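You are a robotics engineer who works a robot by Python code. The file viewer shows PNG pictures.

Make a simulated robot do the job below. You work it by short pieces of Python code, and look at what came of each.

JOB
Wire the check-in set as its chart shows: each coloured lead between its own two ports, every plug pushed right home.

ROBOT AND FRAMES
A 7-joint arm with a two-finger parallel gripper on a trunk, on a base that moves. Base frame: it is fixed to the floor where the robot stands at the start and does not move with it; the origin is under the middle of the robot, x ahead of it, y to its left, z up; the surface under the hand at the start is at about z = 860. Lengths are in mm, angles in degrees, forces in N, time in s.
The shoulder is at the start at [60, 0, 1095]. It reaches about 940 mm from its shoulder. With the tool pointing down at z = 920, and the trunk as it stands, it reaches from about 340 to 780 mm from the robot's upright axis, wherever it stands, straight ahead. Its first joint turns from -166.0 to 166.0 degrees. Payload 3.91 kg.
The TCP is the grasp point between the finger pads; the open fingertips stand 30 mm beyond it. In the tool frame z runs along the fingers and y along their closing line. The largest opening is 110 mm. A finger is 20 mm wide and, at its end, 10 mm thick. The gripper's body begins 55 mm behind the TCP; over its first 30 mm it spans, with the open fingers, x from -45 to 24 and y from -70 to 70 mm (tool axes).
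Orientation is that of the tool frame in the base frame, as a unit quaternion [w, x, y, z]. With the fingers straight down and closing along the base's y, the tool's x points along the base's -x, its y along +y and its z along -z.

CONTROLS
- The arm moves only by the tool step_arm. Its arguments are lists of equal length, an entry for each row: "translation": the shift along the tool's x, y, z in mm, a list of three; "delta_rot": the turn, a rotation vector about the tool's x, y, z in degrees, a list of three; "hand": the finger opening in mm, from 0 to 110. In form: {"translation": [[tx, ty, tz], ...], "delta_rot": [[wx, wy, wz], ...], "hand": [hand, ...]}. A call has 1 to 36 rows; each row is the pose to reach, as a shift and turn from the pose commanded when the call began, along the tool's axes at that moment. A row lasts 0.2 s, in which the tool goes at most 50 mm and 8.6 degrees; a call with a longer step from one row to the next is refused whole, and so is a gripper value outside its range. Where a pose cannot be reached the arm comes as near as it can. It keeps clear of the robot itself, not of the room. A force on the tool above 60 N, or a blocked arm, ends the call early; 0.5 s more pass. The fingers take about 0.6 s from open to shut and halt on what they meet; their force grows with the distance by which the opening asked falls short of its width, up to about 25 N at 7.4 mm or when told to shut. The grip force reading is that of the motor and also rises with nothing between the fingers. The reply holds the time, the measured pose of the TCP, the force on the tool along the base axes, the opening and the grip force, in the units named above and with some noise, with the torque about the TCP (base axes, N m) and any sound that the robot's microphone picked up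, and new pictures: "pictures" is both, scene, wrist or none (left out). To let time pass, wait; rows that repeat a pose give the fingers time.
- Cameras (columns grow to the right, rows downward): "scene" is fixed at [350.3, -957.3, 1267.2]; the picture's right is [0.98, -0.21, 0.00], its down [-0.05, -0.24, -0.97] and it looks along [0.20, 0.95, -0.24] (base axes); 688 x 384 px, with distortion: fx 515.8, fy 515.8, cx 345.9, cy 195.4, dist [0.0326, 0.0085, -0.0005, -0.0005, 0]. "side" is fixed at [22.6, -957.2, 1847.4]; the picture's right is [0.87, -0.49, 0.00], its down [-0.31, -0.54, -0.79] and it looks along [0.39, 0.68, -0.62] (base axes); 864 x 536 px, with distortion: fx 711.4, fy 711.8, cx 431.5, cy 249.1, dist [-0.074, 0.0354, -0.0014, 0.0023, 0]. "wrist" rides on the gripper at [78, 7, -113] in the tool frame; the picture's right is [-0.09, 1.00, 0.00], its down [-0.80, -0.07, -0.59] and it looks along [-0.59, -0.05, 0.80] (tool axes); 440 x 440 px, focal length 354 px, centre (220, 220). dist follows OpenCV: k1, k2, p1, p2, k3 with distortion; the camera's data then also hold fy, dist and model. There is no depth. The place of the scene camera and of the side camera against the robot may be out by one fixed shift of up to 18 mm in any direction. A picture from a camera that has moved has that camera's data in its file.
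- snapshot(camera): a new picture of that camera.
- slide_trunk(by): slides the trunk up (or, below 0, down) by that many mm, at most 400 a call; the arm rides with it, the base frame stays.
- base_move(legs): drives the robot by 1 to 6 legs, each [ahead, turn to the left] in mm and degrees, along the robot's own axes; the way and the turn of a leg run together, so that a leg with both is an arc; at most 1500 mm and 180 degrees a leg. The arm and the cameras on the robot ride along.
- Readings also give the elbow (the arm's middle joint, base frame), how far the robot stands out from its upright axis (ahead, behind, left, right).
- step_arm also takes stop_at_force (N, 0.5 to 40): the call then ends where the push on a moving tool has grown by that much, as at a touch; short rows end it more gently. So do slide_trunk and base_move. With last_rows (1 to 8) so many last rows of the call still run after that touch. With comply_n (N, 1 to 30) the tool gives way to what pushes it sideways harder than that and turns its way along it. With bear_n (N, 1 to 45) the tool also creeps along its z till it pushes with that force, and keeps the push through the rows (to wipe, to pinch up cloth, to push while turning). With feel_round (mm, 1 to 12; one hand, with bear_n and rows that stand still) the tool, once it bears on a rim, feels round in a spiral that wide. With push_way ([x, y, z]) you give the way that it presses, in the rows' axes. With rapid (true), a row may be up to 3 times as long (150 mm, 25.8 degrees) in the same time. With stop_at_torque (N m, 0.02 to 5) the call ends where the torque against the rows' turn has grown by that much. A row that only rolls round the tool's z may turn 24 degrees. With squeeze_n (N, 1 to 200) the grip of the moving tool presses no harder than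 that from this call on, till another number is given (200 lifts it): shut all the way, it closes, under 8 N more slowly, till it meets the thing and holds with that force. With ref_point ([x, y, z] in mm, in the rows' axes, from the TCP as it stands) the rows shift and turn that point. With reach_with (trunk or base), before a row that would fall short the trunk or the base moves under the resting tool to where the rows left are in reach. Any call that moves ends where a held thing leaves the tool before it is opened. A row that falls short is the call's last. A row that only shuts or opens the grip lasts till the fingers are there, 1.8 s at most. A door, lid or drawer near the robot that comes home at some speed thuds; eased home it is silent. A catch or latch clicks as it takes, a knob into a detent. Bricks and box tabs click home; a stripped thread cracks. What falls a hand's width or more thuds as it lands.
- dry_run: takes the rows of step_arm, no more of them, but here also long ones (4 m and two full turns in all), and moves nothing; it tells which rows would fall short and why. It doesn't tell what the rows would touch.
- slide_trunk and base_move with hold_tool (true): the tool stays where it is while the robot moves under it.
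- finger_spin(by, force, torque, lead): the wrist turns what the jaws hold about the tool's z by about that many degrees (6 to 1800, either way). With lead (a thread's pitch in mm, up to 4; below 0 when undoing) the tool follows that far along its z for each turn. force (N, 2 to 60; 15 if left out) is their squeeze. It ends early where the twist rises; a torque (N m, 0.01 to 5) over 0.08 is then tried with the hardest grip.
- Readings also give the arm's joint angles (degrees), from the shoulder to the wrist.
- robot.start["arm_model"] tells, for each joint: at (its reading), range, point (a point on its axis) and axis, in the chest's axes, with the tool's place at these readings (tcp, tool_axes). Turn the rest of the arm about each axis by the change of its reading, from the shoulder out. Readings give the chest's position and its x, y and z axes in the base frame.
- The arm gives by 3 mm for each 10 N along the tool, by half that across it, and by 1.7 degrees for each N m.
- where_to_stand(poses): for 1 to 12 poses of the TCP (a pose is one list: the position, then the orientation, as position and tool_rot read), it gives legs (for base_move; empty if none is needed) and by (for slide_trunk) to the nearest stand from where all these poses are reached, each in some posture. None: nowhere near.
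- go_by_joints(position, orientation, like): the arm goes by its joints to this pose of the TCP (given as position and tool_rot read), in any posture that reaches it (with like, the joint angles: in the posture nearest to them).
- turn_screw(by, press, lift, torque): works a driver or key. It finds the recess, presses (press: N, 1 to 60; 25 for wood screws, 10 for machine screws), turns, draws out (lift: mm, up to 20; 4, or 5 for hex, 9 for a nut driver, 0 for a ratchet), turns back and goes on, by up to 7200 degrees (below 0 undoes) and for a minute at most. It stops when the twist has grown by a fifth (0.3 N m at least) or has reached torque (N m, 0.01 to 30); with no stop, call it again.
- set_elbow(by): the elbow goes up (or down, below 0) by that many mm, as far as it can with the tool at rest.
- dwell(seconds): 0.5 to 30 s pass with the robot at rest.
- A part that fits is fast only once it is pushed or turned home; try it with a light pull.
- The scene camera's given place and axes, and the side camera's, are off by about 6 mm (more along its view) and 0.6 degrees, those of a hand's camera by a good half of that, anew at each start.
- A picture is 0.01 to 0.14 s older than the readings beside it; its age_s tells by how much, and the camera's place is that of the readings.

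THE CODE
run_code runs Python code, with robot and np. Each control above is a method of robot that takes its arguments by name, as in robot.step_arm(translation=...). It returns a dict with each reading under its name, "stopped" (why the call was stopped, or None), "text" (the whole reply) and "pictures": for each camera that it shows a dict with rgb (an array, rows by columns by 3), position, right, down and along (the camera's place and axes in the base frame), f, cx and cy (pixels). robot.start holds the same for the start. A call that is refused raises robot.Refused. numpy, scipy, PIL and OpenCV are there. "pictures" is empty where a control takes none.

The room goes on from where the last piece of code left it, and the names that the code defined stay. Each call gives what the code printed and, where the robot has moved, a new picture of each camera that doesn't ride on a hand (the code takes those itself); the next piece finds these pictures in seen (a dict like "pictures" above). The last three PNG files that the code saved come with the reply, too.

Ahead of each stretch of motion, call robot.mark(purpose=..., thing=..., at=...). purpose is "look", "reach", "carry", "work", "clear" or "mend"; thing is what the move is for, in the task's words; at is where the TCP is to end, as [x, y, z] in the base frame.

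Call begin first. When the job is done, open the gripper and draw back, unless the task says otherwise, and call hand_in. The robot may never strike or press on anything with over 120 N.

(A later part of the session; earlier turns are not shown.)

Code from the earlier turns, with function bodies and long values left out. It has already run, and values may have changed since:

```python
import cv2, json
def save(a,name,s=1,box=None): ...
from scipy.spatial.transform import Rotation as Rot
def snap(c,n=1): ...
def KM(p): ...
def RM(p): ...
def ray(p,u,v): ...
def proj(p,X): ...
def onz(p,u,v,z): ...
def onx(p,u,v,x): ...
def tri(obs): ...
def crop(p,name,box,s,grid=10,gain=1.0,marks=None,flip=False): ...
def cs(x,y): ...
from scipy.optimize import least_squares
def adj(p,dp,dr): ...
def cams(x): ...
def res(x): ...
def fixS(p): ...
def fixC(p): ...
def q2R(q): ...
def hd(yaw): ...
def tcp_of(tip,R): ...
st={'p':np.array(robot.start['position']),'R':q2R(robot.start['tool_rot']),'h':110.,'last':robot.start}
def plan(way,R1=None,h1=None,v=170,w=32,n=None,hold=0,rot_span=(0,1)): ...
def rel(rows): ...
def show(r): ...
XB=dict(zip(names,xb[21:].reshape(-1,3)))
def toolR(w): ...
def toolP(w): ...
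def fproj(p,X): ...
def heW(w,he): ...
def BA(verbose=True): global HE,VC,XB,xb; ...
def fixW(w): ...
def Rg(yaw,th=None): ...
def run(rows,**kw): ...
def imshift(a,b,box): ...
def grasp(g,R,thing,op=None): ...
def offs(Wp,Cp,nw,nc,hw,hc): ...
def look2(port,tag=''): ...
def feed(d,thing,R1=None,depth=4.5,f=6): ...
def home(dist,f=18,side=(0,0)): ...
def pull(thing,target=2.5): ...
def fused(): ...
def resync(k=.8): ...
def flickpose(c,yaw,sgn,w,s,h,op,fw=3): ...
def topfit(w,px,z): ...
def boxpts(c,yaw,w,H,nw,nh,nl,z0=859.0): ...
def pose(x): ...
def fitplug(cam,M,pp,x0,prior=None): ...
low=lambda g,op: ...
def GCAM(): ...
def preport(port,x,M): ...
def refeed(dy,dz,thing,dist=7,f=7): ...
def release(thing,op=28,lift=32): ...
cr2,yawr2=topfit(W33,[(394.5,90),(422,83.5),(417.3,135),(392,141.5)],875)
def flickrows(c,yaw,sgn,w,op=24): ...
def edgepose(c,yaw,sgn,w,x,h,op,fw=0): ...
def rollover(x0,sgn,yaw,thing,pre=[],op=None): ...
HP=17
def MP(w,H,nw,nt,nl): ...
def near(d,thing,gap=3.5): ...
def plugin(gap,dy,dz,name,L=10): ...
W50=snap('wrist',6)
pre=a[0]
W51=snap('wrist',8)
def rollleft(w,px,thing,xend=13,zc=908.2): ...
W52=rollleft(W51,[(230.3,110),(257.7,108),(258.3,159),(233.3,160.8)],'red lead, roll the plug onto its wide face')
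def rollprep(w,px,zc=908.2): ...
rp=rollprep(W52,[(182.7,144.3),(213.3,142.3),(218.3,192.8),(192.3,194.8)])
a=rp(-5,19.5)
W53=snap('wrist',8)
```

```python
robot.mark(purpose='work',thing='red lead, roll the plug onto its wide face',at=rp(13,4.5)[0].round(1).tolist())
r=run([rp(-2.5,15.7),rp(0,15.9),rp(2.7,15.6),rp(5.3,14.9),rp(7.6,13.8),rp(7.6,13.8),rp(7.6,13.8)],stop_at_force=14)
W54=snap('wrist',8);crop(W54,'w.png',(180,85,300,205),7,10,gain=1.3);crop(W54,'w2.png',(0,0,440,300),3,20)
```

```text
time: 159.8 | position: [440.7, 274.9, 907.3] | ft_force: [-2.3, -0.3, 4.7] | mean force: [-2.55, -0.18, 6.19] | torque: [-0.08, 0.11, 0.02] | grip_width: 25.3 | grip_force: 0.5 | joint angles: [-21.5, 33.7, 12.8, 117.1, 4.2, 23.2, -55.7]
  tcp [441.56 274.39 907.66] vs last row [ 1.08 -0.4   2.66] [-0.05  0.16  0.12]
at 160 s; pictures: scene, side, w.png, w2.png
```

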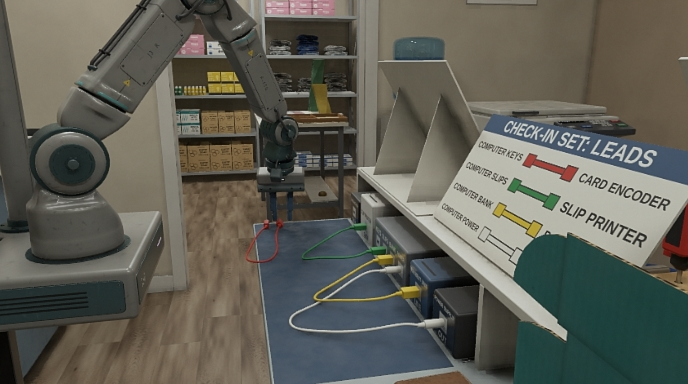

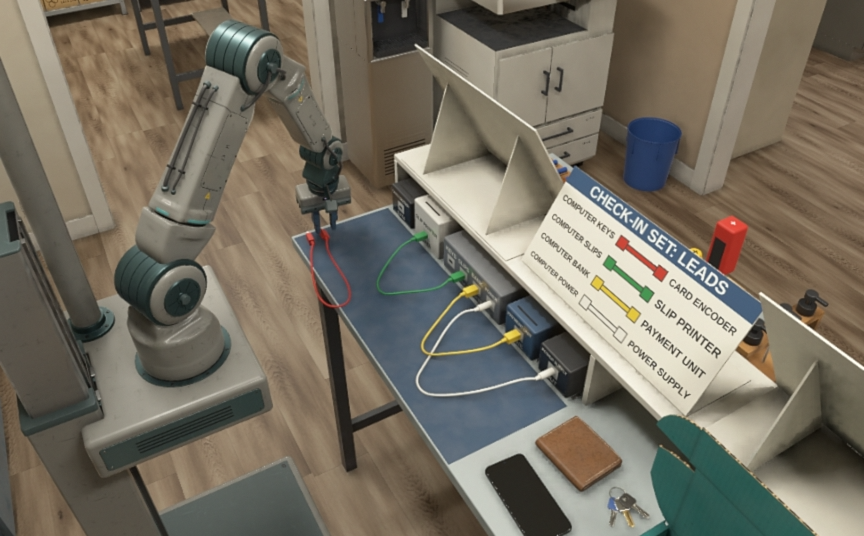

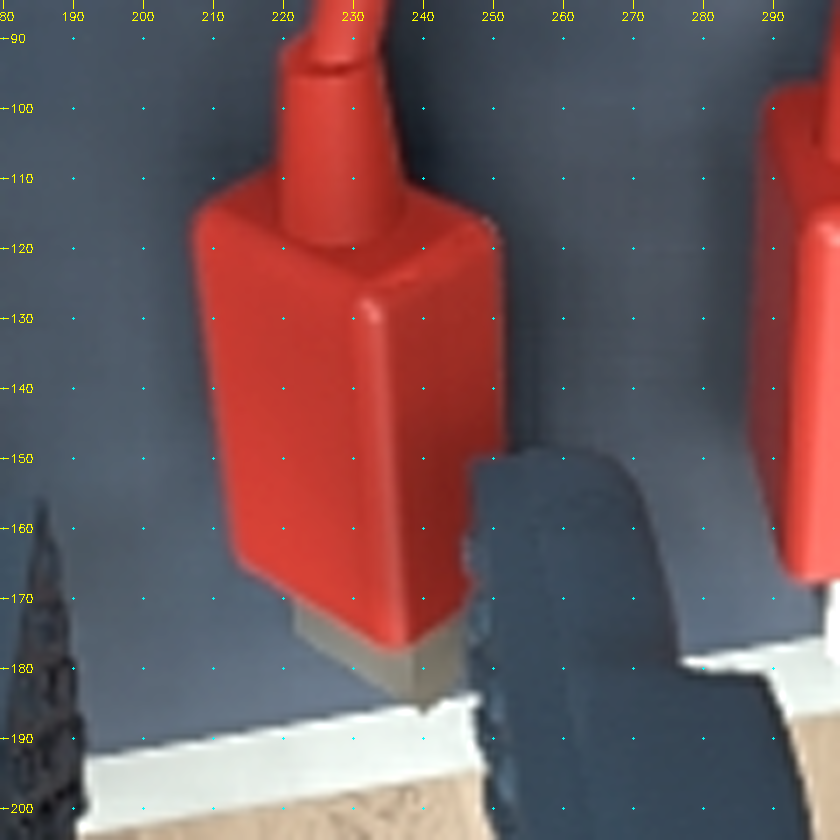

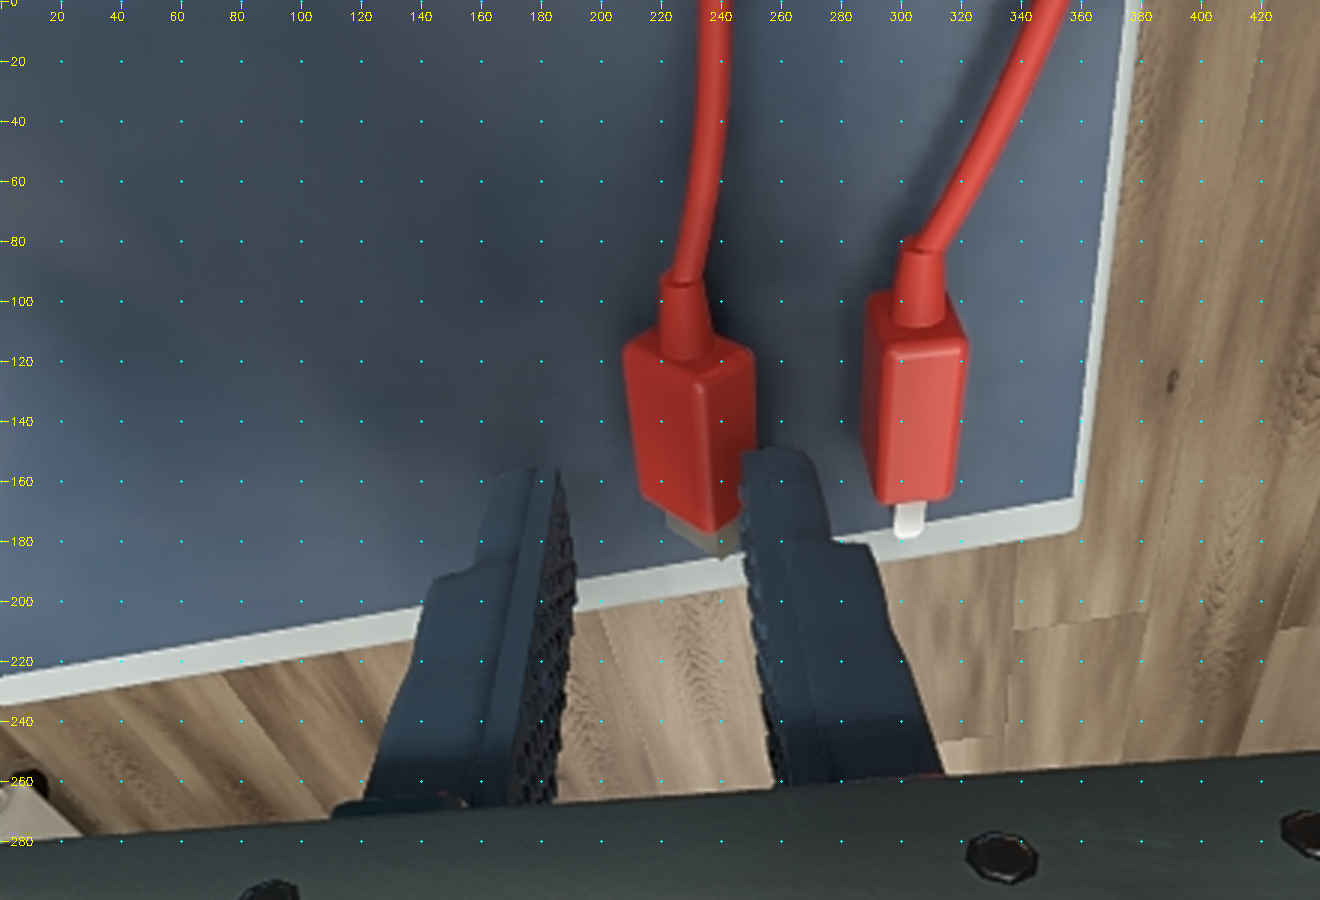

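```python
R=st['R'];L=R[:,1]
def rq(x,h,op):
    p,_,_=rp(x,h);return (p+L*(25-op)/2,R,op)
robot.mark(purpose='work',thing='red lead, roll the plug onto its wide face',at=rq(14,3,16)[0].round(1).tolist())
r=run([rq(8,13.3,22),rq(8.5,12.8,19),rq(9,12.3,16),rq(9.6,11.9,16),rq(10.2,11.5,16)],stop_at_force=16)
W55=snap('wrist',8);crop(W55,'w.png',(170,85,290,205),7,10,gain=1.3)
```

```text
time: 161.2 | position: [435.1, 276.3, 902.3] | ft_force: [0.2, 0.6, -0.1] | torque: [0.02, 0.01, -0.03] | grip_width: 15.9 | grip_force: 0.1 | joint angles: [-22.0, 34.0, 12.8, 118.0, 4.3, 22.2, -55.2]
  tcp [434.09 275.72 902.27] vs last row [ 0.67  0.15 -0.43] [-0.1   0.51 -0.12]
at 161 s; pictures: scene, side, w.png
```

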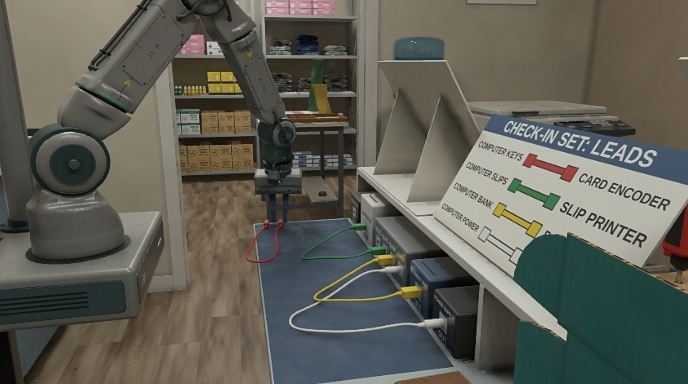

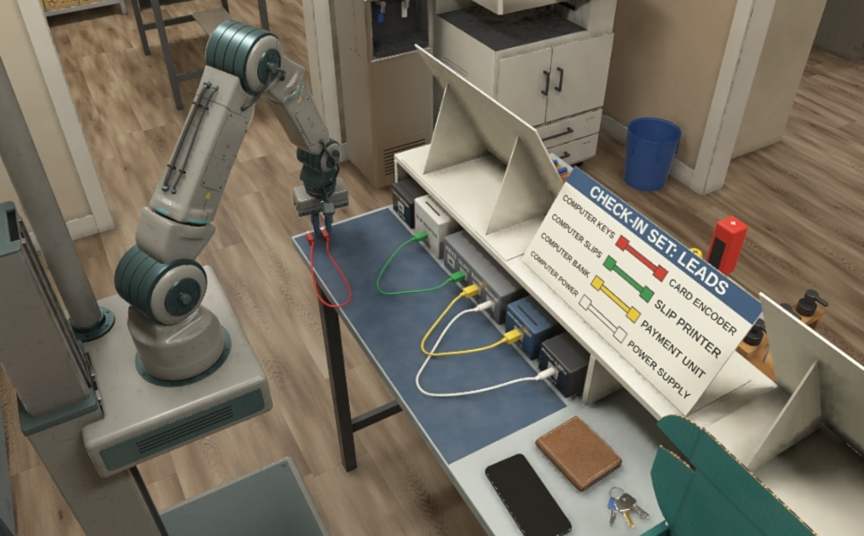

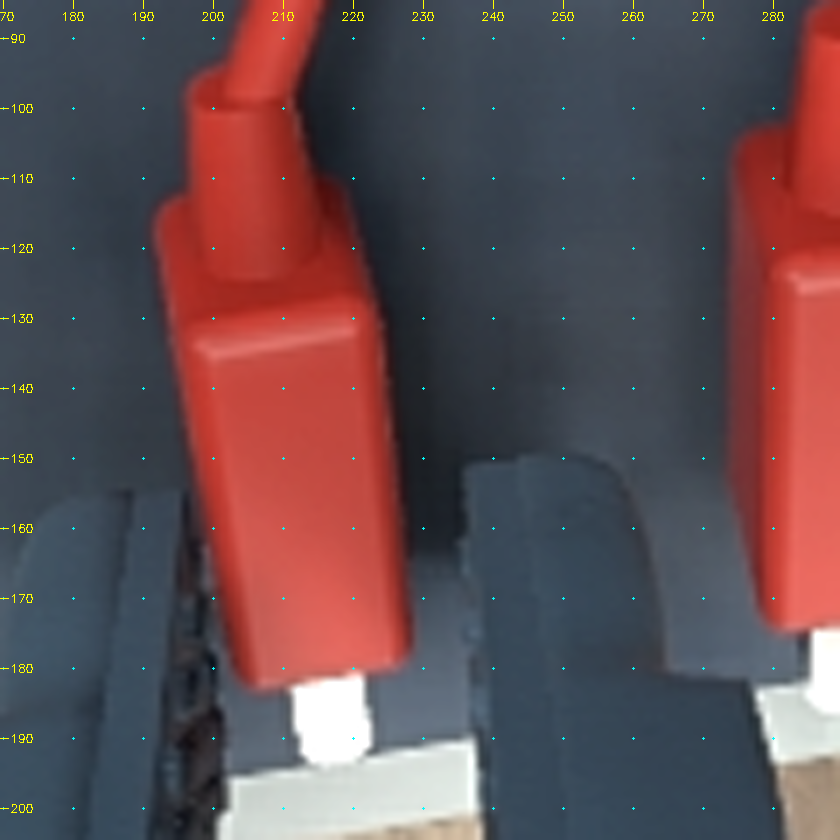

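```python
resync(.6)
x=fitplug(fixW(W55),MP(12,17,2,6,10),dict(TRR=(195,133.5),TRL=(224,129),TFL=(228.5,179.5),TFR=(203,183.3),BRL=(219,109.5),BRR=(191.3,114),T=(204,97)),[436,270,868,84,0,-10],lambda x:(x[2]-868.2)/.7)
yaw=x[3];L=hd(yaw+90);piv=x[:3]+pose(x)@[0,6,-8.5]+st['p']-toolP(W55);print(piv)
FC=np.array([9.94,.64,30])
Z0=908.2-HP+(Rg(0)@FC)[2];print('mat as felt',Z0)
def rr(x,h,phi,op=16,fw=-7):
    R=Rot.from_euler('ZYX',[yaw,0,phi],degrees=True).as_matrix()@Rg(0)
    P=np.array([piv[0],piv[1],Z0+h])+hd(yaw+90)*x+hd(yaw)*fw
    return (P-R@(FC+[0,op/2,0]),R,op)
cur=st['p']+st['R']@(FC+[0,8,0]);x0=(cur-piv)@L;h0=cur[2]-Z0;f0=(cur-piv)@hd(yaw);print(x0,h0,f0)
rows=[rr(x0-1,h0+2,1.5,fw=f0),rr(x0-2.5,16.5,6,fw=f0-1),rr(x0-4,20,12,fw=f0-3),rr(-1,21.5,18,fw=-5),rr(-4,21.3,23.5,fw=-6.5),rr(-5,21,26)]
print(robot.dry_run(**rel(rows))['text'])
robot.mark(purpose='mend',thing='red lead, roll the plug onto its wide face',at=rows[-1][0].round(1).tolist())
r=run(rows);resync(.7)
W56=snap('wrist',8);crop(W56,'w.png',(180,90,300,210),7,10,gain=1.3)
```

```text
fit [435.49 271.11 867.89  83.5    0.08  -6.22] res [-0.1  0.2 -0.   0.1  0.1  0.5  0.1  0.8 -0.5 -0.4  0.2 -0.8  0.1 -0.1
 -0.4]
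[430.28 271.65 858.75]
mat as felt 859.8545430825272
5.820857540212582 11.29413036548226 0.5625218117160747
every row is in reach
time: 163.1 | position: [458.8, 265.4, 905.6] | ft_force: [-0.1, 0.4, -0.9] | torque: [-0.01, 0.04, 0.01] | grip_width: 15.9 | grip_force: 0.0 | joint angles: [-9.3, 45.3, 20.4, 100.1, 11.0, 53.0, -62.9]
  tcp [458.17 264.99 905.82] vs last row [ 1.9  -0.71  0.58] [ 0.1  -0.16  0.02]
at 163 s; pictures: scene, side, w.png
```

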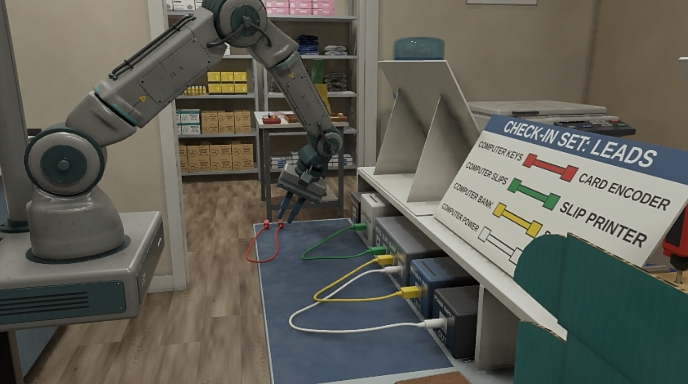

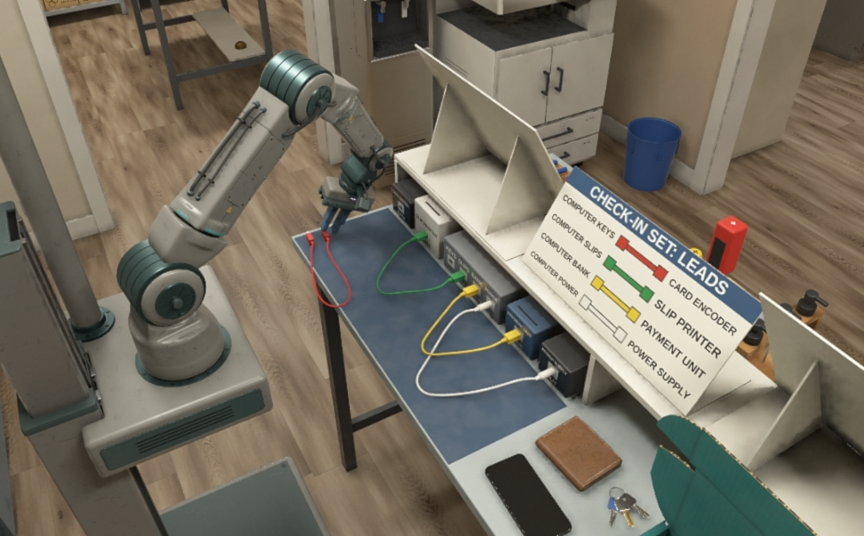

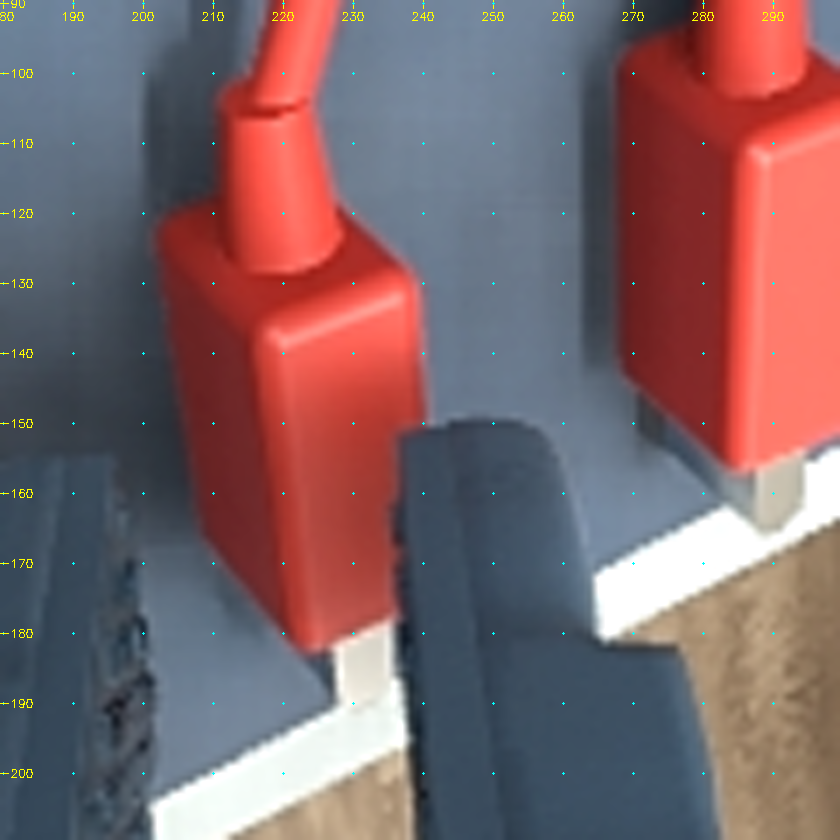

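```python
x=fitplug(fixW(W56),MP(12,17,2,6,10),dict(TRR=(216.5,137.5),TRL=(239.3,128.5),TFR=(222.7,183.5),BRR=(201.3,121.5),BFR=(208.3,166.5),T=(218,103.3)),[436,270,868,84,0,0],lambda x:[(x[2]-867.9)/.5,x[4]/1,x[5]/2])
yaw=x[3];L=hd(yaw+90);piv=x[:3]+6*L+st['p']-toolP(W56)
cur=st['p']+st['R']@(FC+[0,8,0]);print((cur-piv)@L,cur[2]-Z0,(cur-piv)@hd(yaw))
rows=[rr(-5.3,18.3,26),rr(-5.3,16.5,26),rr(-5.3,15.5,26),rr(-2.7,16,26),rr(0,16.2,26),rr(2.7,16,26),rr(5.3,15.3,26),rr(7.5,14.3,26),rr(7.5,14.3,26),rr(7.5,14.3,26)]
robot.mark(purpose='work',thing='red lead, roll the plug onto its wide face',at=rr(10,3,0)[0].round(1).tolist())
r=run(rows,stop_at_force=16)
W57=snap('wrist',8);crop(W57,'w.png',(175,95,295,215),7,10,gain=1.3)
```

```text
fit [437.17 270.88 867.76  84.67   0.02   0.22] res [-0.1  0.3  1.   0.  -0.1  0.5 -0.4 -0.4  0.2  0.1 -0.5 -0.3 -0.3  0.
  0.1]
-5.8993376204590815 21.310081849237577 -7.510270362755739
time: 165.2 | position: [444.9, 268.5, 899.9] | ft_force: [1.4, -0.7, 8.1] | mean force: [1.77, -0.82, 7.79] | torque: [-0.06, 0.06, 0.02] | grip_width: 16.3 | grip_force: 0.7 | joint angles: [-9.7, 45.2, 20.9, 102.1, 10.8, 51.2, -63.1]
  tcp [445.28 267.66 900.24] vs last row [1.22 0.01 1.7 ] [ 0.05 -0.09 -0.14]
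at 165 s; pictures: scene, side, w.png
```

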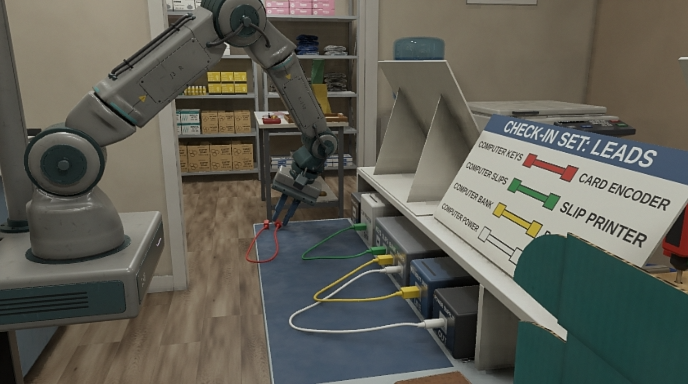

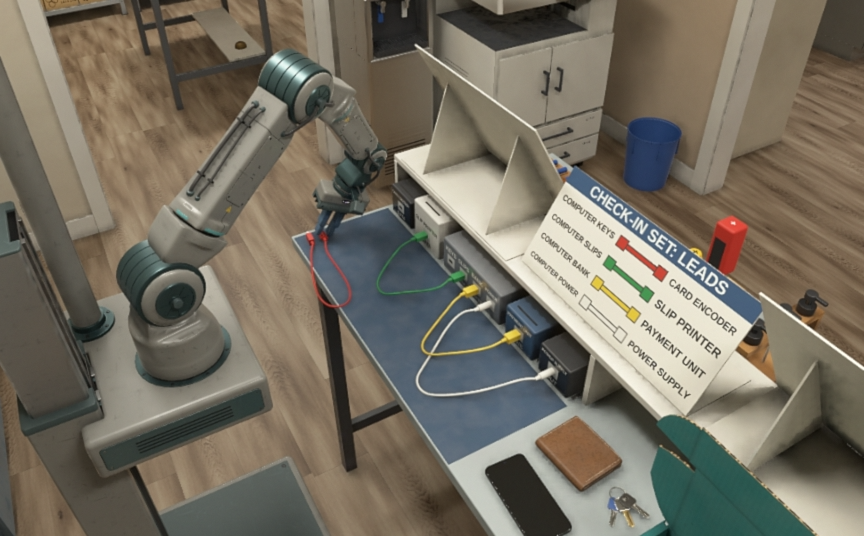

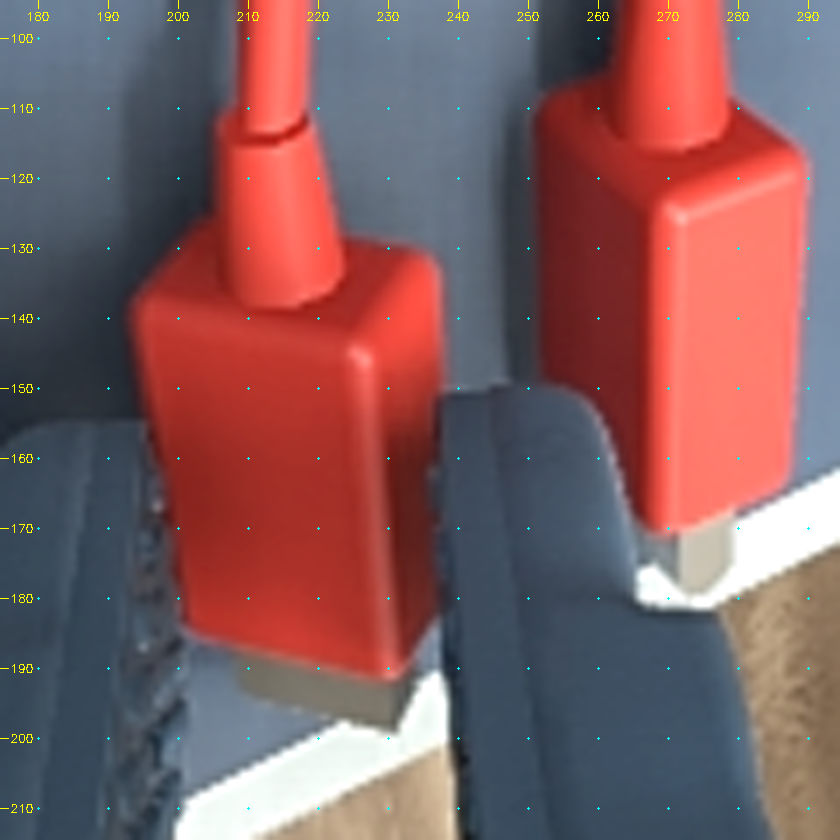

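```python
rows=[rr(9,12.9,25),rr(10.3,11.3,22),rr(11.3,9.6,18),rr(11.8,7.8,14),rr(12,6,9.5),rr(12,4.3,5),rr(12,2.9,1.5),rr(12,2.2,0),rr(12,2.2,0)]
print([round(min((p+R@[10,s*18,30])[2] for s in(-1,1))-Z0,1) for p,R,h in rows])
robot.mark(purpose='work',thing='red lead, roll the plug onto its wide face',at=rows[-1][0].round(1).tolist())
r=run(rows,stop_at_force=14)
W58=snap('wrist',8);crop(W58,'w.png',(175,105,295,225),7,10,gain=1.3);crop(W58,'w2.png',(0,0,440,300),3,20)
```

```text
[np.float64(1.6), np.float64(1.3), np.float64(1.4), np.float64(1.3), np.float64(1.6), np.float64(2.0), np.float64(2.2), np.float64(2.2), np.float64(2.2)]
time: 167.4 | position: [429.5, 270.4, 903.1] | ft_force: [-1.0, -1.1, 5.0] | torque: [-0.06, 0.08, 0.04] | grip_width: 16.7 | grip_force: 2.3 | joint angles: [-18.4, 34.4, 15.8, 117.9, 4.9, 24.7, -57.4] | stopped in row 8: the force on the tool changed by as much as was asked; the commanded pose now lies on the row's line, as far along as the tool got
  tcp [428.19 271.27 901.72] vs last row [1.43 2.01 8.32] [ 0.4   3.2  -0.15]
at 167 s; pictures: scene, side, w.png, w2.png
```

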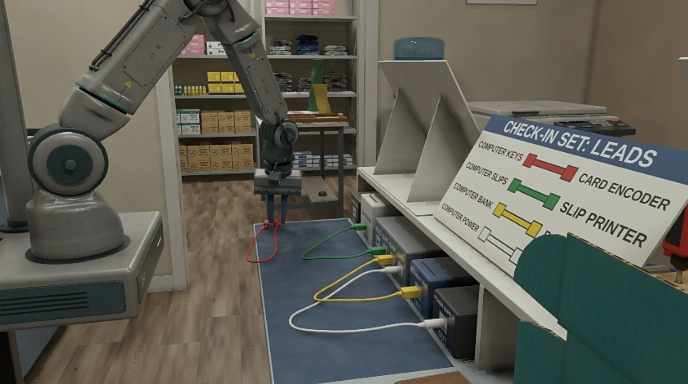

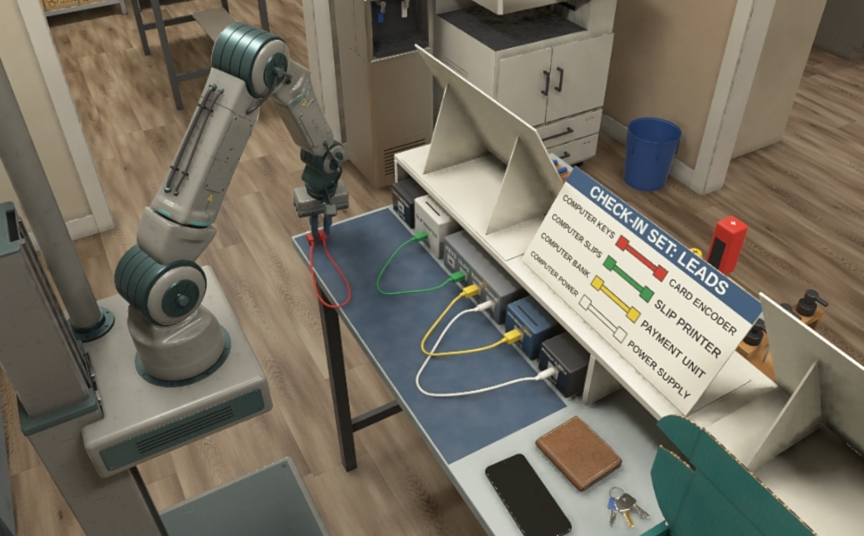

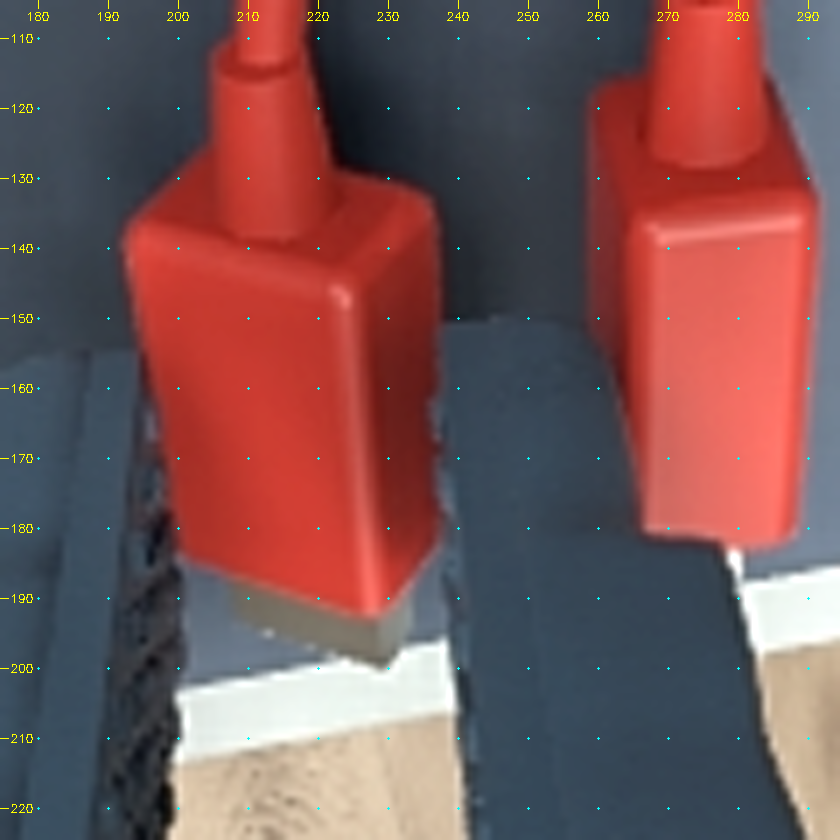

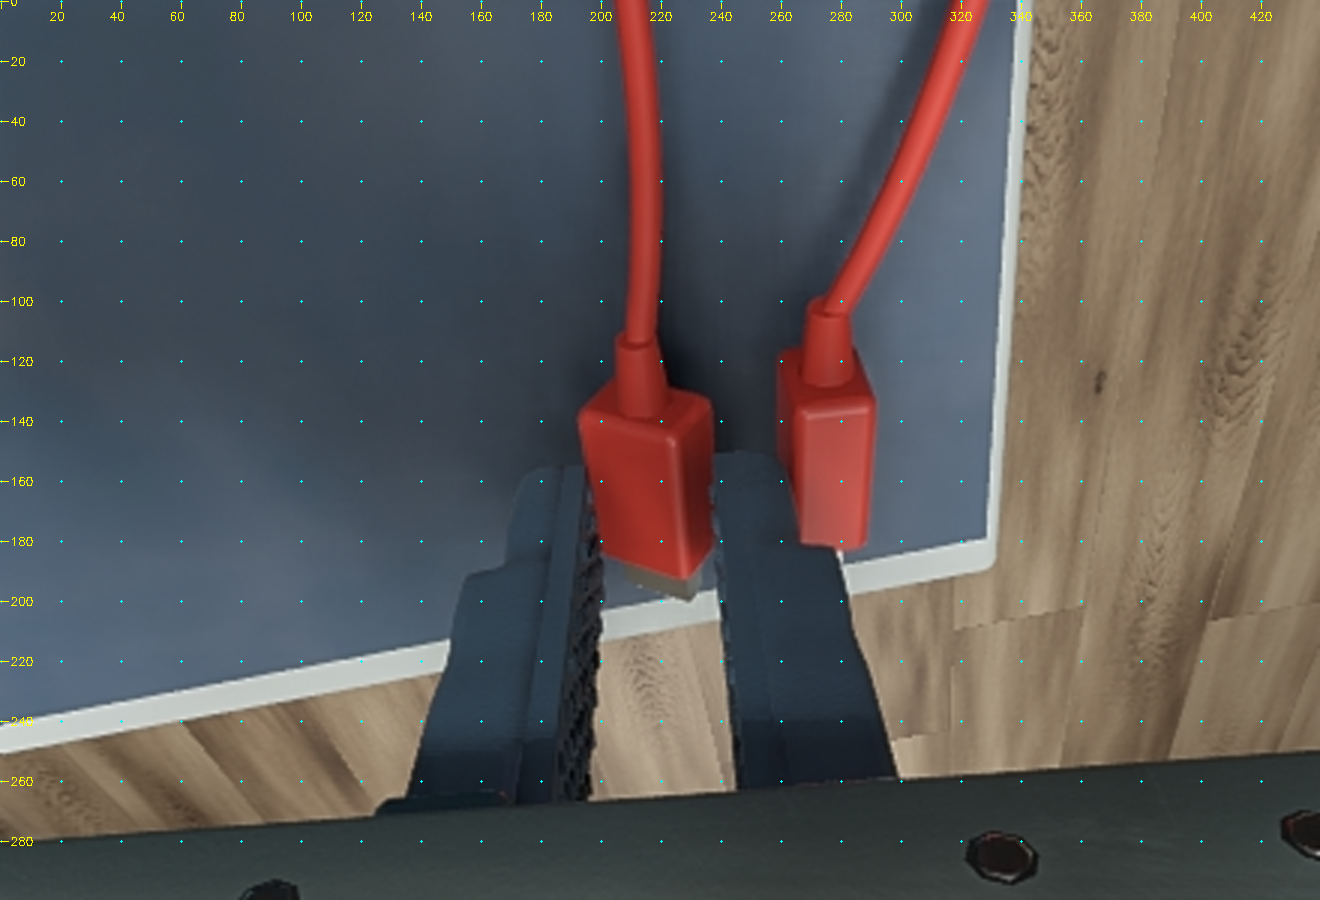

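```python
st['p']=fused()-[0,0,1.5]
p0=st['p'].copy();R=st['R'];L=hd(yaw+90)
robot.mark(purpose='work',thing='red lead, roll the plug onto its wide face',at=(p0-[0,0,7]).round(1).tolist())
r=run([(p0-.8*L-[0,0,.3],R,19.1),(p0-1.2*L-[0,0,.9],R,19.1),(p0-.9*L-[0,0,1.7],R,19.1),(p0-.3*L-[0,0,2.6],R,19.1),(p0+.3*L-[0,0,3.3],R,19.1)],stop_at_force=10)
print('corner h',(fused()+st['tR']@(FC+[0,9.5,0]))[2]-Z0)
W59=snap('wrist',8);crop(W59,'w.png',(175,105,295,225),7,10,gain=1.3)
```

```text
time: 169.2 | position: [428.2, 272.5, 898.6] | ft_force: [-0.1, -1.1, 0.7] | torque: [0.0, -0.01, 0.01] | grip_width: 19.6 | grip_force: 0.1 | joint angles: [-18.5, 35.0, 15.8, 118.0, 4.8, 23.9, -57.3]
  tcp [428.02 271.92 896.97] vs last row [ 0.12  0.91 -0.64] [ 0.09 -0.02  0.  ]
corner h 7.190028140794993
at 169 s; pictures: scene, side, w.png
```

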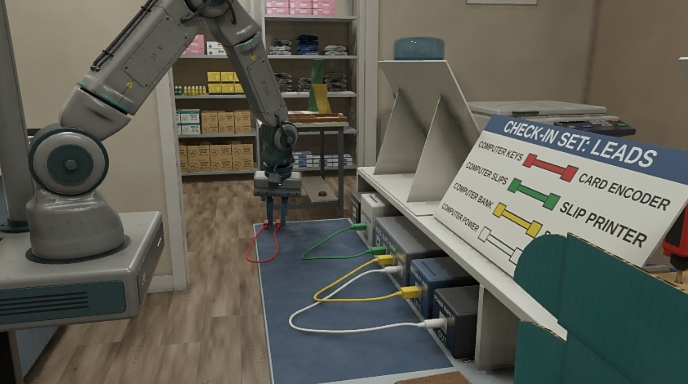

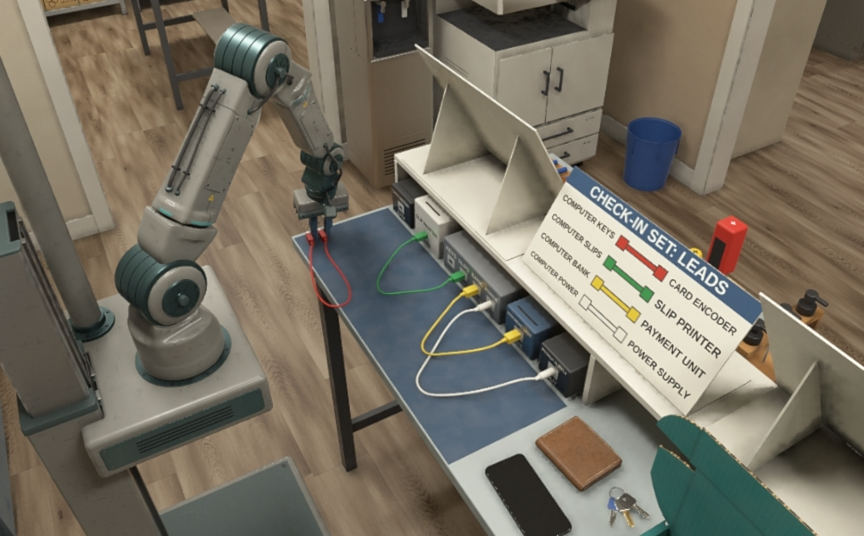

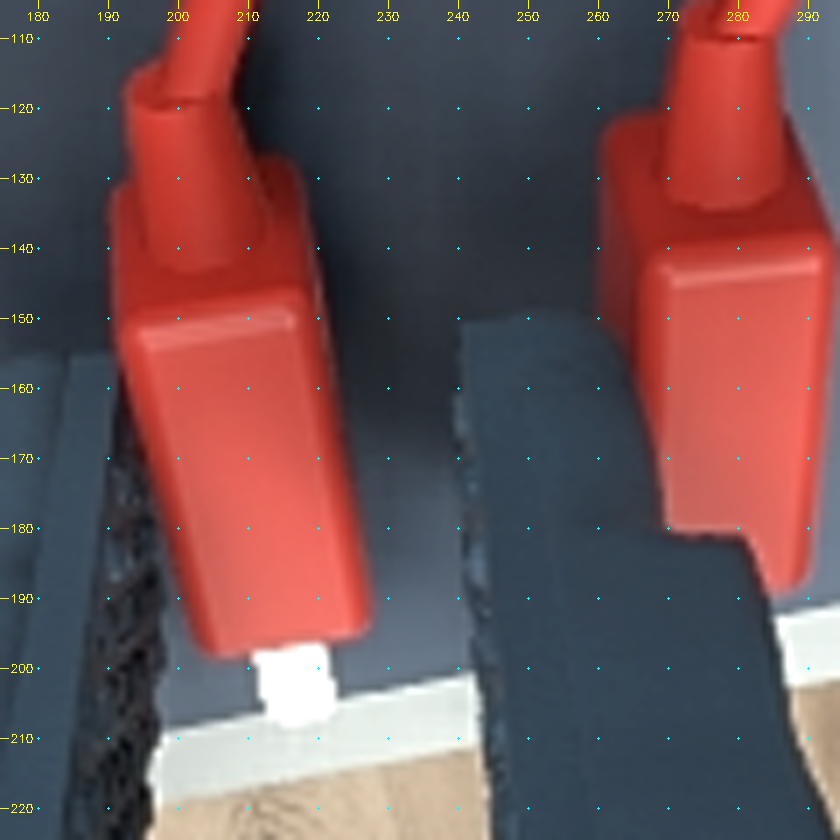

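```python
from scipy.spatial import ConvexHull
sph=np.array([[np.cos(a)*np.cos(b),np.sin(a)*np.cos(b),np.sin(b)] for a in np.linspace(0,np.pi/2,6) for b in np.linspace(0,np.pi/2,6)])
def rbox(w,H,rad,Lb=28): return np.concatenate([(np.array([Lb/2-rad,w/2-rad,H/2-rad])+rad*sph)*[a,b,c] for a in(-1,1) for b in(-1,1) for c in(-1,1)])
def outline(w,seed,ch=0):
    a=cv2.resize(w['rgb'],None,fx=4,fy=4,interpolation=cv2.INTER_CUBIC).astype(float)
    o=[i for i in range(3) if i!=ch];s=(a[...,ch]-a[...,o].mean(-1))/(a.sum(-1)+20)
    m=(s>.15).astype(np.uint8);n,lab=cv2.connectedComponents(m);m=(lab==lab[int(seed[1]*4),int(seed[0]*4)]).astype(np.uint8)
    c=max(cv2.findContours(m,cv2.RETR_EXTERNAL,cv2.CHAIN_APPROX_NONE)[0],key=len)[::4,0]
    return (c+.5)/4-.5
def sd(P,pts):
    e=ConvexHull(P).equations;return (pts@e[:,:2].T+e[:,2]).max(1)
def silfit(w,seed,tail,x0,wd=12,H=17,rad=2.0,ch=0,name=None,zfix=True):
    Wf=fixW(w);pts=outline(w,seed,ch);pts=pts[pts[:,1]>tail[1]+8];pts=pts[~((abs(pts[:,0]-tail[0]-1)<12)&(pts[:,1]<tail[1]+22))]
    B=rbox(wd,H,rad)
    def f(x):
        X=x[:3]+B@pose(x).T
        return np.r_[sd(fproj(Wf,X),pts)*.4,(fproj(Wf,x[:3]+pose(x)@[-24,0,0])[0]-tail),x[4]/.7,(X[:,2].min()-859.5)/.5 if zfix else 0]
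    s=least_squares(f,x0,loss='soft_l1',f_scale=.4);x=s.x
    if name:
        P=fproj(Wf,x[:3]+B@pose(x).T);crop(w,name,(175,85,275,215),6,10,gain=1.3,marks=P[ConvexHull(P).vertices][::2])
    return x,s.cost
for nm,w,seed,tail,r0,op in[('53',W53,(243,135),(242,87),0,24.8),('54',W54,(225,145),(227,92.3),-42,25.3),('56',W56,(226,145),(218,103.3),0,17),('57',W57,(215,160),(212.7,112.8),-36,17.4),('58',W58,(215,160),(212,112.8),-52,17.9),('59',W59,(210,170),(199.5,117),-3,20.3)]:
    out=[]
    for rad in(1.2,2.0,2.8):
        x,cst=silfit(w,seed,tail,[435,271,869,84,0,r0],rad=rad,name=('f%s.png'%nm if rad==2 and nm in('54','57','58') else None));out.append(round(cst,1))
        if rad==2: xx=x
    tp,tR=toolP(w),toolR(w)
    print(nm,xx,out,'Lc',pose(xx).T@(tp+tR@[10,op/2+.5,30]-xx[:3]),'Rtip',pose(xx).T@(tp+tR@[10,-op/2+.3,30]-xx[:3]))
```

```text
53 [439.58 270.89 865.48  83.5    0.09   0.16] [np.float64(36.9), np.float64(35.8), np.float64(34.9)] Lc [-0.01  0.15 10.4 ] Rtip [  0.11 -24.85  10.49]
54 [434.74 271.68 868.7   82.78   0.24 -41.71] [np.float64(17.2), np.float64(13.9), np.float64(14.8)] Lc [-0.49  0.13  9.89] Rtip [ -0.07 -18.84  -7.15]
56 [436.86 272.08 865.73  83.45   0.25   2.73] [np.float64(19.2), np.float64(16.7), np.float64(14.5)] Lc [-8.75  0.54 15.74] Rtip [ -8.68 -15.28   8.98]
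57 [430.16 272.41 867.89  83.34   0.17 -41.75] [np.float64(11.7), np.float64(8.9), np.float64(8.6)] Lc [-7.52 -0.71 10.28] Rtip [-7.16 -7.39 -6.  ]
58 [426.82 273.29 867.77  83.09   0.09 -57.54] [np.float64(9.8), np.float64(6.5), np.float64(7.1)] Lc [-6.16  2.43  9.7 ] Rtip [-5.71 -6.41 -6.09]
59 [429.79 271.01 868.12  87.49   0.37  -1.2 ] [np.float64(4.8), np.float64(3.7), np.float64(2.3)] Lc [-2.5  14.42 -1.59] Rtip [-3.55 -5.99 -3.17]
at 169 s; pictures: f54.png, f57.png, f58.png
```

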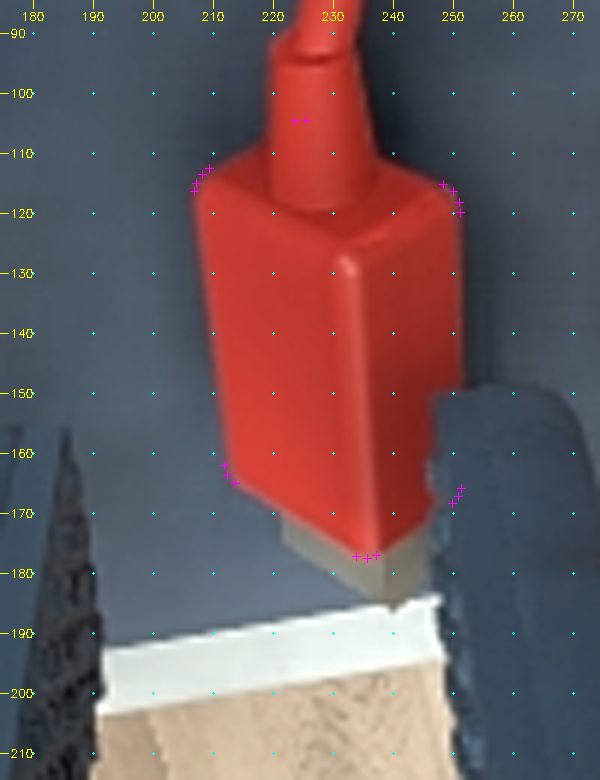

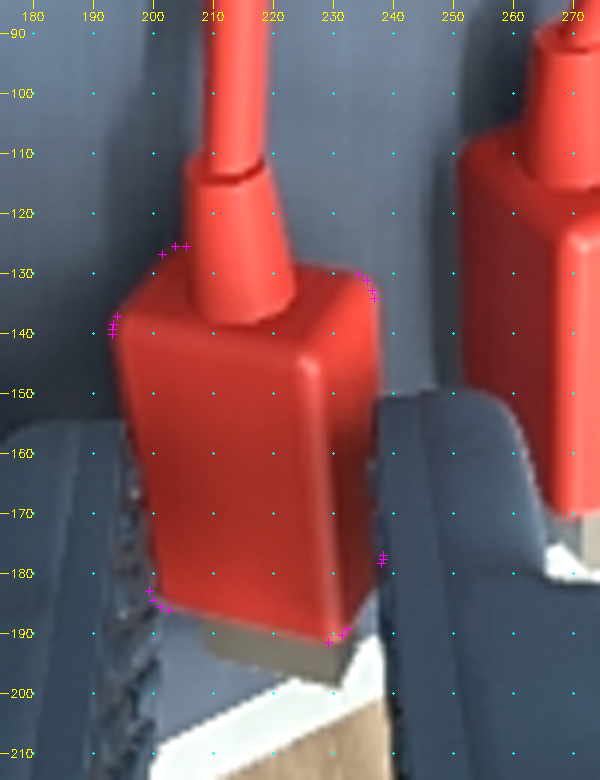

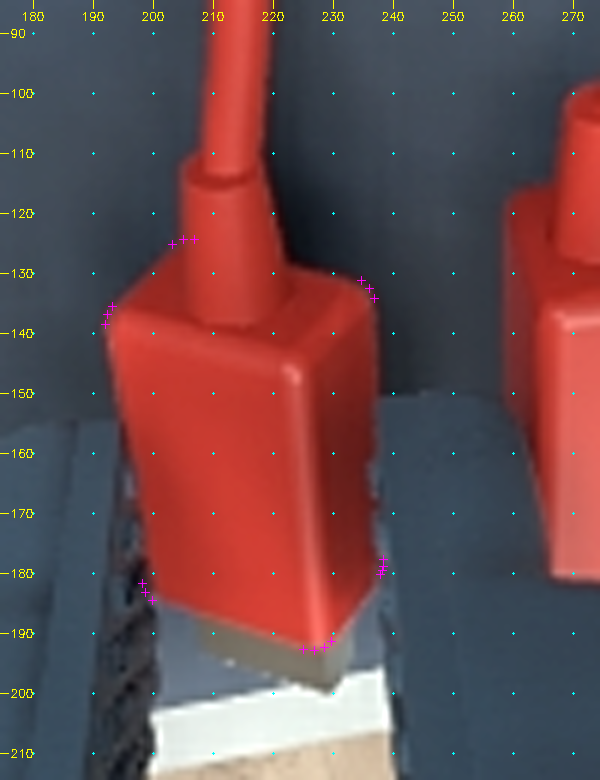

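```python
resync(.7)
yaw=85;L=hd(yaw+90);piv=np.array([429.8,271.0,0])+6*L+st['p']-toolP(W59)
def rr(x,h,phi,op=19.1,fw=-6):
    R=Rot.from_euler('ZYX',[yaw,0,phi],degrees=True).as_matrix()@Rg(0)
    P=np.array([piv[0],piv[1],Z0+h])+hd(yaw+90)*x+hd(yaw)*fw
    return (P-R@(FC+[0,(op+.9)/2,0]),R,op)
def where(op=19.1):
    cur=st['p']+st['R']@(FC+[0,(op+.9)/2,0]);d=cur-piv;return round(d@hd(yaw+90),1),round(cur[2]-Z0,1),round(d@hd(yaw),1)
print(where())
rows=[rr(5.5,6,2,fw=-6),rr(1,5,1,fw=-11),rr(-5,5,0,fw=-12),rr(-11,5,0,fw=-12),rr(-16,5,0,fw=-12),rr(-18,5,0,fw=-12),
      rr(-15.5,9,2,fw=-11),rr(-14.5,15,6,fw=-9),rr(-15.5,20,12,fw=-7),rr(-18.5,21.5,18),rr(-21,21,22.5),rr(-22,20.5,24)]
robot.mark(purpose='mend',thing='red lead, roll the plug onto its wide face',at=rows[-1][0].round(1).tolist())
r=run(rows);resync(.7)
W60=snap('wrist',8);crop(W60,'w.png',(180,90,300,210),7,10,gain=1.3)
```

```text
(np.float64(8.3), np.float64(7.2), np.float64(-3.1))
time: 172.0 | position: [470.0, 264.6, 903.8] | ft_force: [0.2, 0.2, -0.6] | torque: [0.01, 0.0, 0.02] | grip_width: 19.6 | grip_force: 0.0 | joint angles: [-9.1, 46.0, 20.7, 98.4, 8.9, 53.0, -63.4]
  tcp [468.04 264.97 904.29] vs last row [ 0.52 -0.76 -0.37] [0.17 0.2  0.21]
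at 172 s; pictures: scene, side, w.png
```

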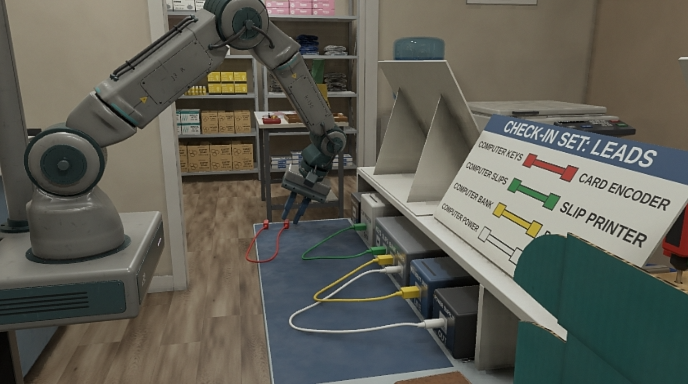

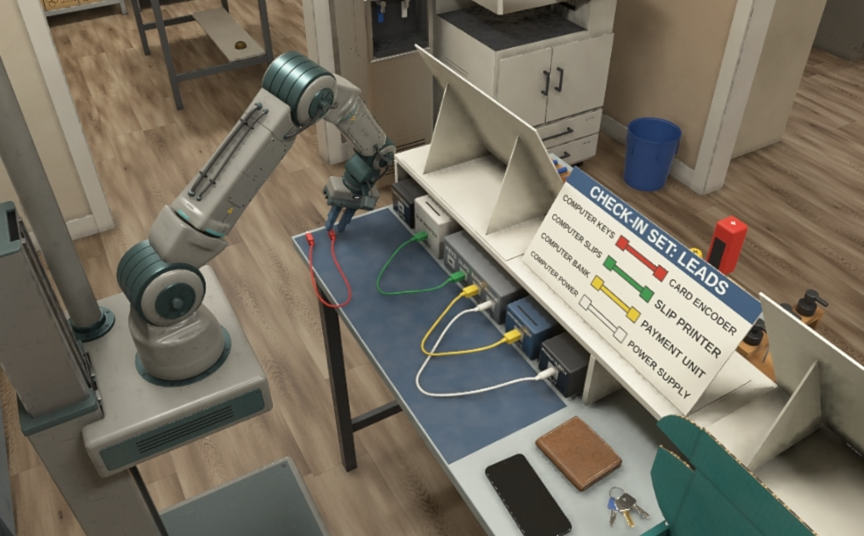

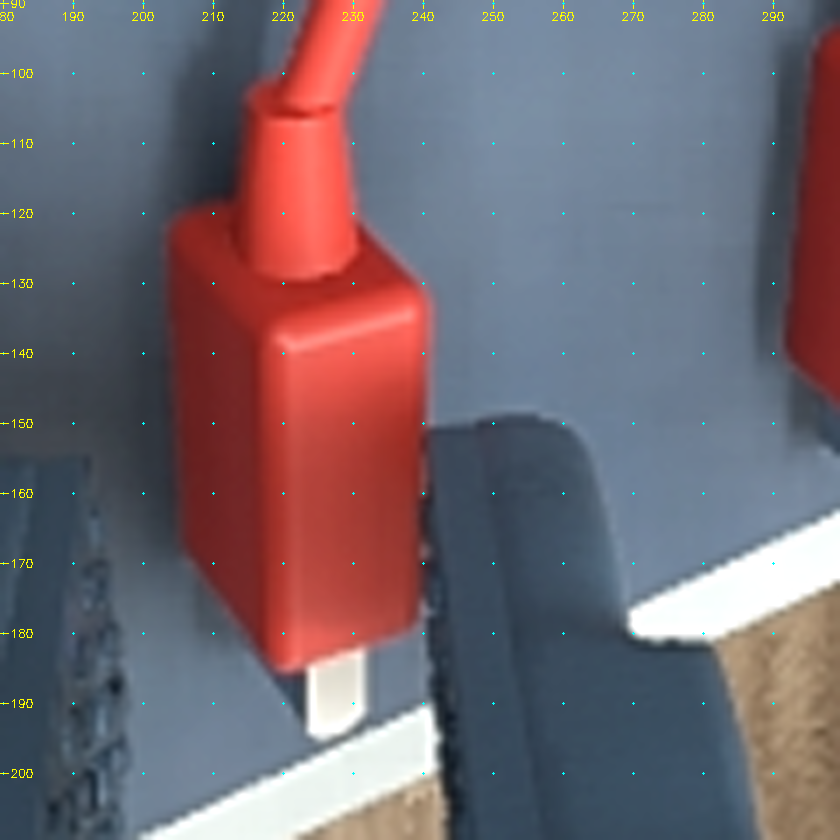

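```python
x=fitplug(fixW(W60),MP(12,17,2,6,10),dict(TRR=(217.3,137.7),TRL=(241.3,131.3),TFL=(239,179.5),TFR=(218.8,186.5),BRR=(203.3,121),BFR=(205.7,168.5),T=(222,103.3)),[449,270,868,80,0,0],lambda x:[(x[2]-867.9)/.5,x[4]/1,x[5]/2])
yaw=x[3];L=hd(yaw+90);piv=x[:3]+6*L+st['p']-toolP(W60);print(where())
rows=[rr(-4,19,24),rr(-4.2,17.5,24),rr(-4.2,16.3,24),rr(-4.2,15.6,24),rr(-1.8,15.9,24),rr(.8,16,24),rr(3.4,15.6,24),rr(5.8,14.8,24),rr(7.8,13.7,24),rr(9.2,12.7,24),rr(9.2,12.7,24),rr(9.2,12.7,24)]
robot.mark(purpose='work',thing='red lead, roll the plug onto its wide face',at=rr(14,2.5,0)[0].round(1).tolist())
r=run(rows,stop_at_force=16)
W61=snap('wrist',8);crop(W61,'w.png',(175,95,295,215),7,10,gain=1.3)
```

```text
fit [449.36 269.44 867.73  80.42  -0.07   0.67] res [ 0.   0.2  0.7  0.1  1.2  0.4 -0.5  0.1 -0.6 -0.4 -0.5 -0.1 -0.2 -0.1
 -0.3 -0.1  0.3]
(np.float64(-3.1), np.float64(20.1), np.float64(-7.1))
time: 174.5 | position: [457.9, 265.5, 896.7] | ft_force: [0.0, 0.2, -0.1] | mean force: [0.19, -0.02, -0.06] | torque: [-0.02, 0.02, 0.0] | grip_width: 19.6 | grip_force: 0.3 | joint angles: [-9.1, 45.0, 20.5, 102.1, 11.1, 48.5, -60.5]
  tcp [455.87 265.7  897.46] vs last row [-0.4  -0.79  0.6 ] [-0.14  0.03 -0.19]
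at 175 s; pictures: scene, side, w.png
```

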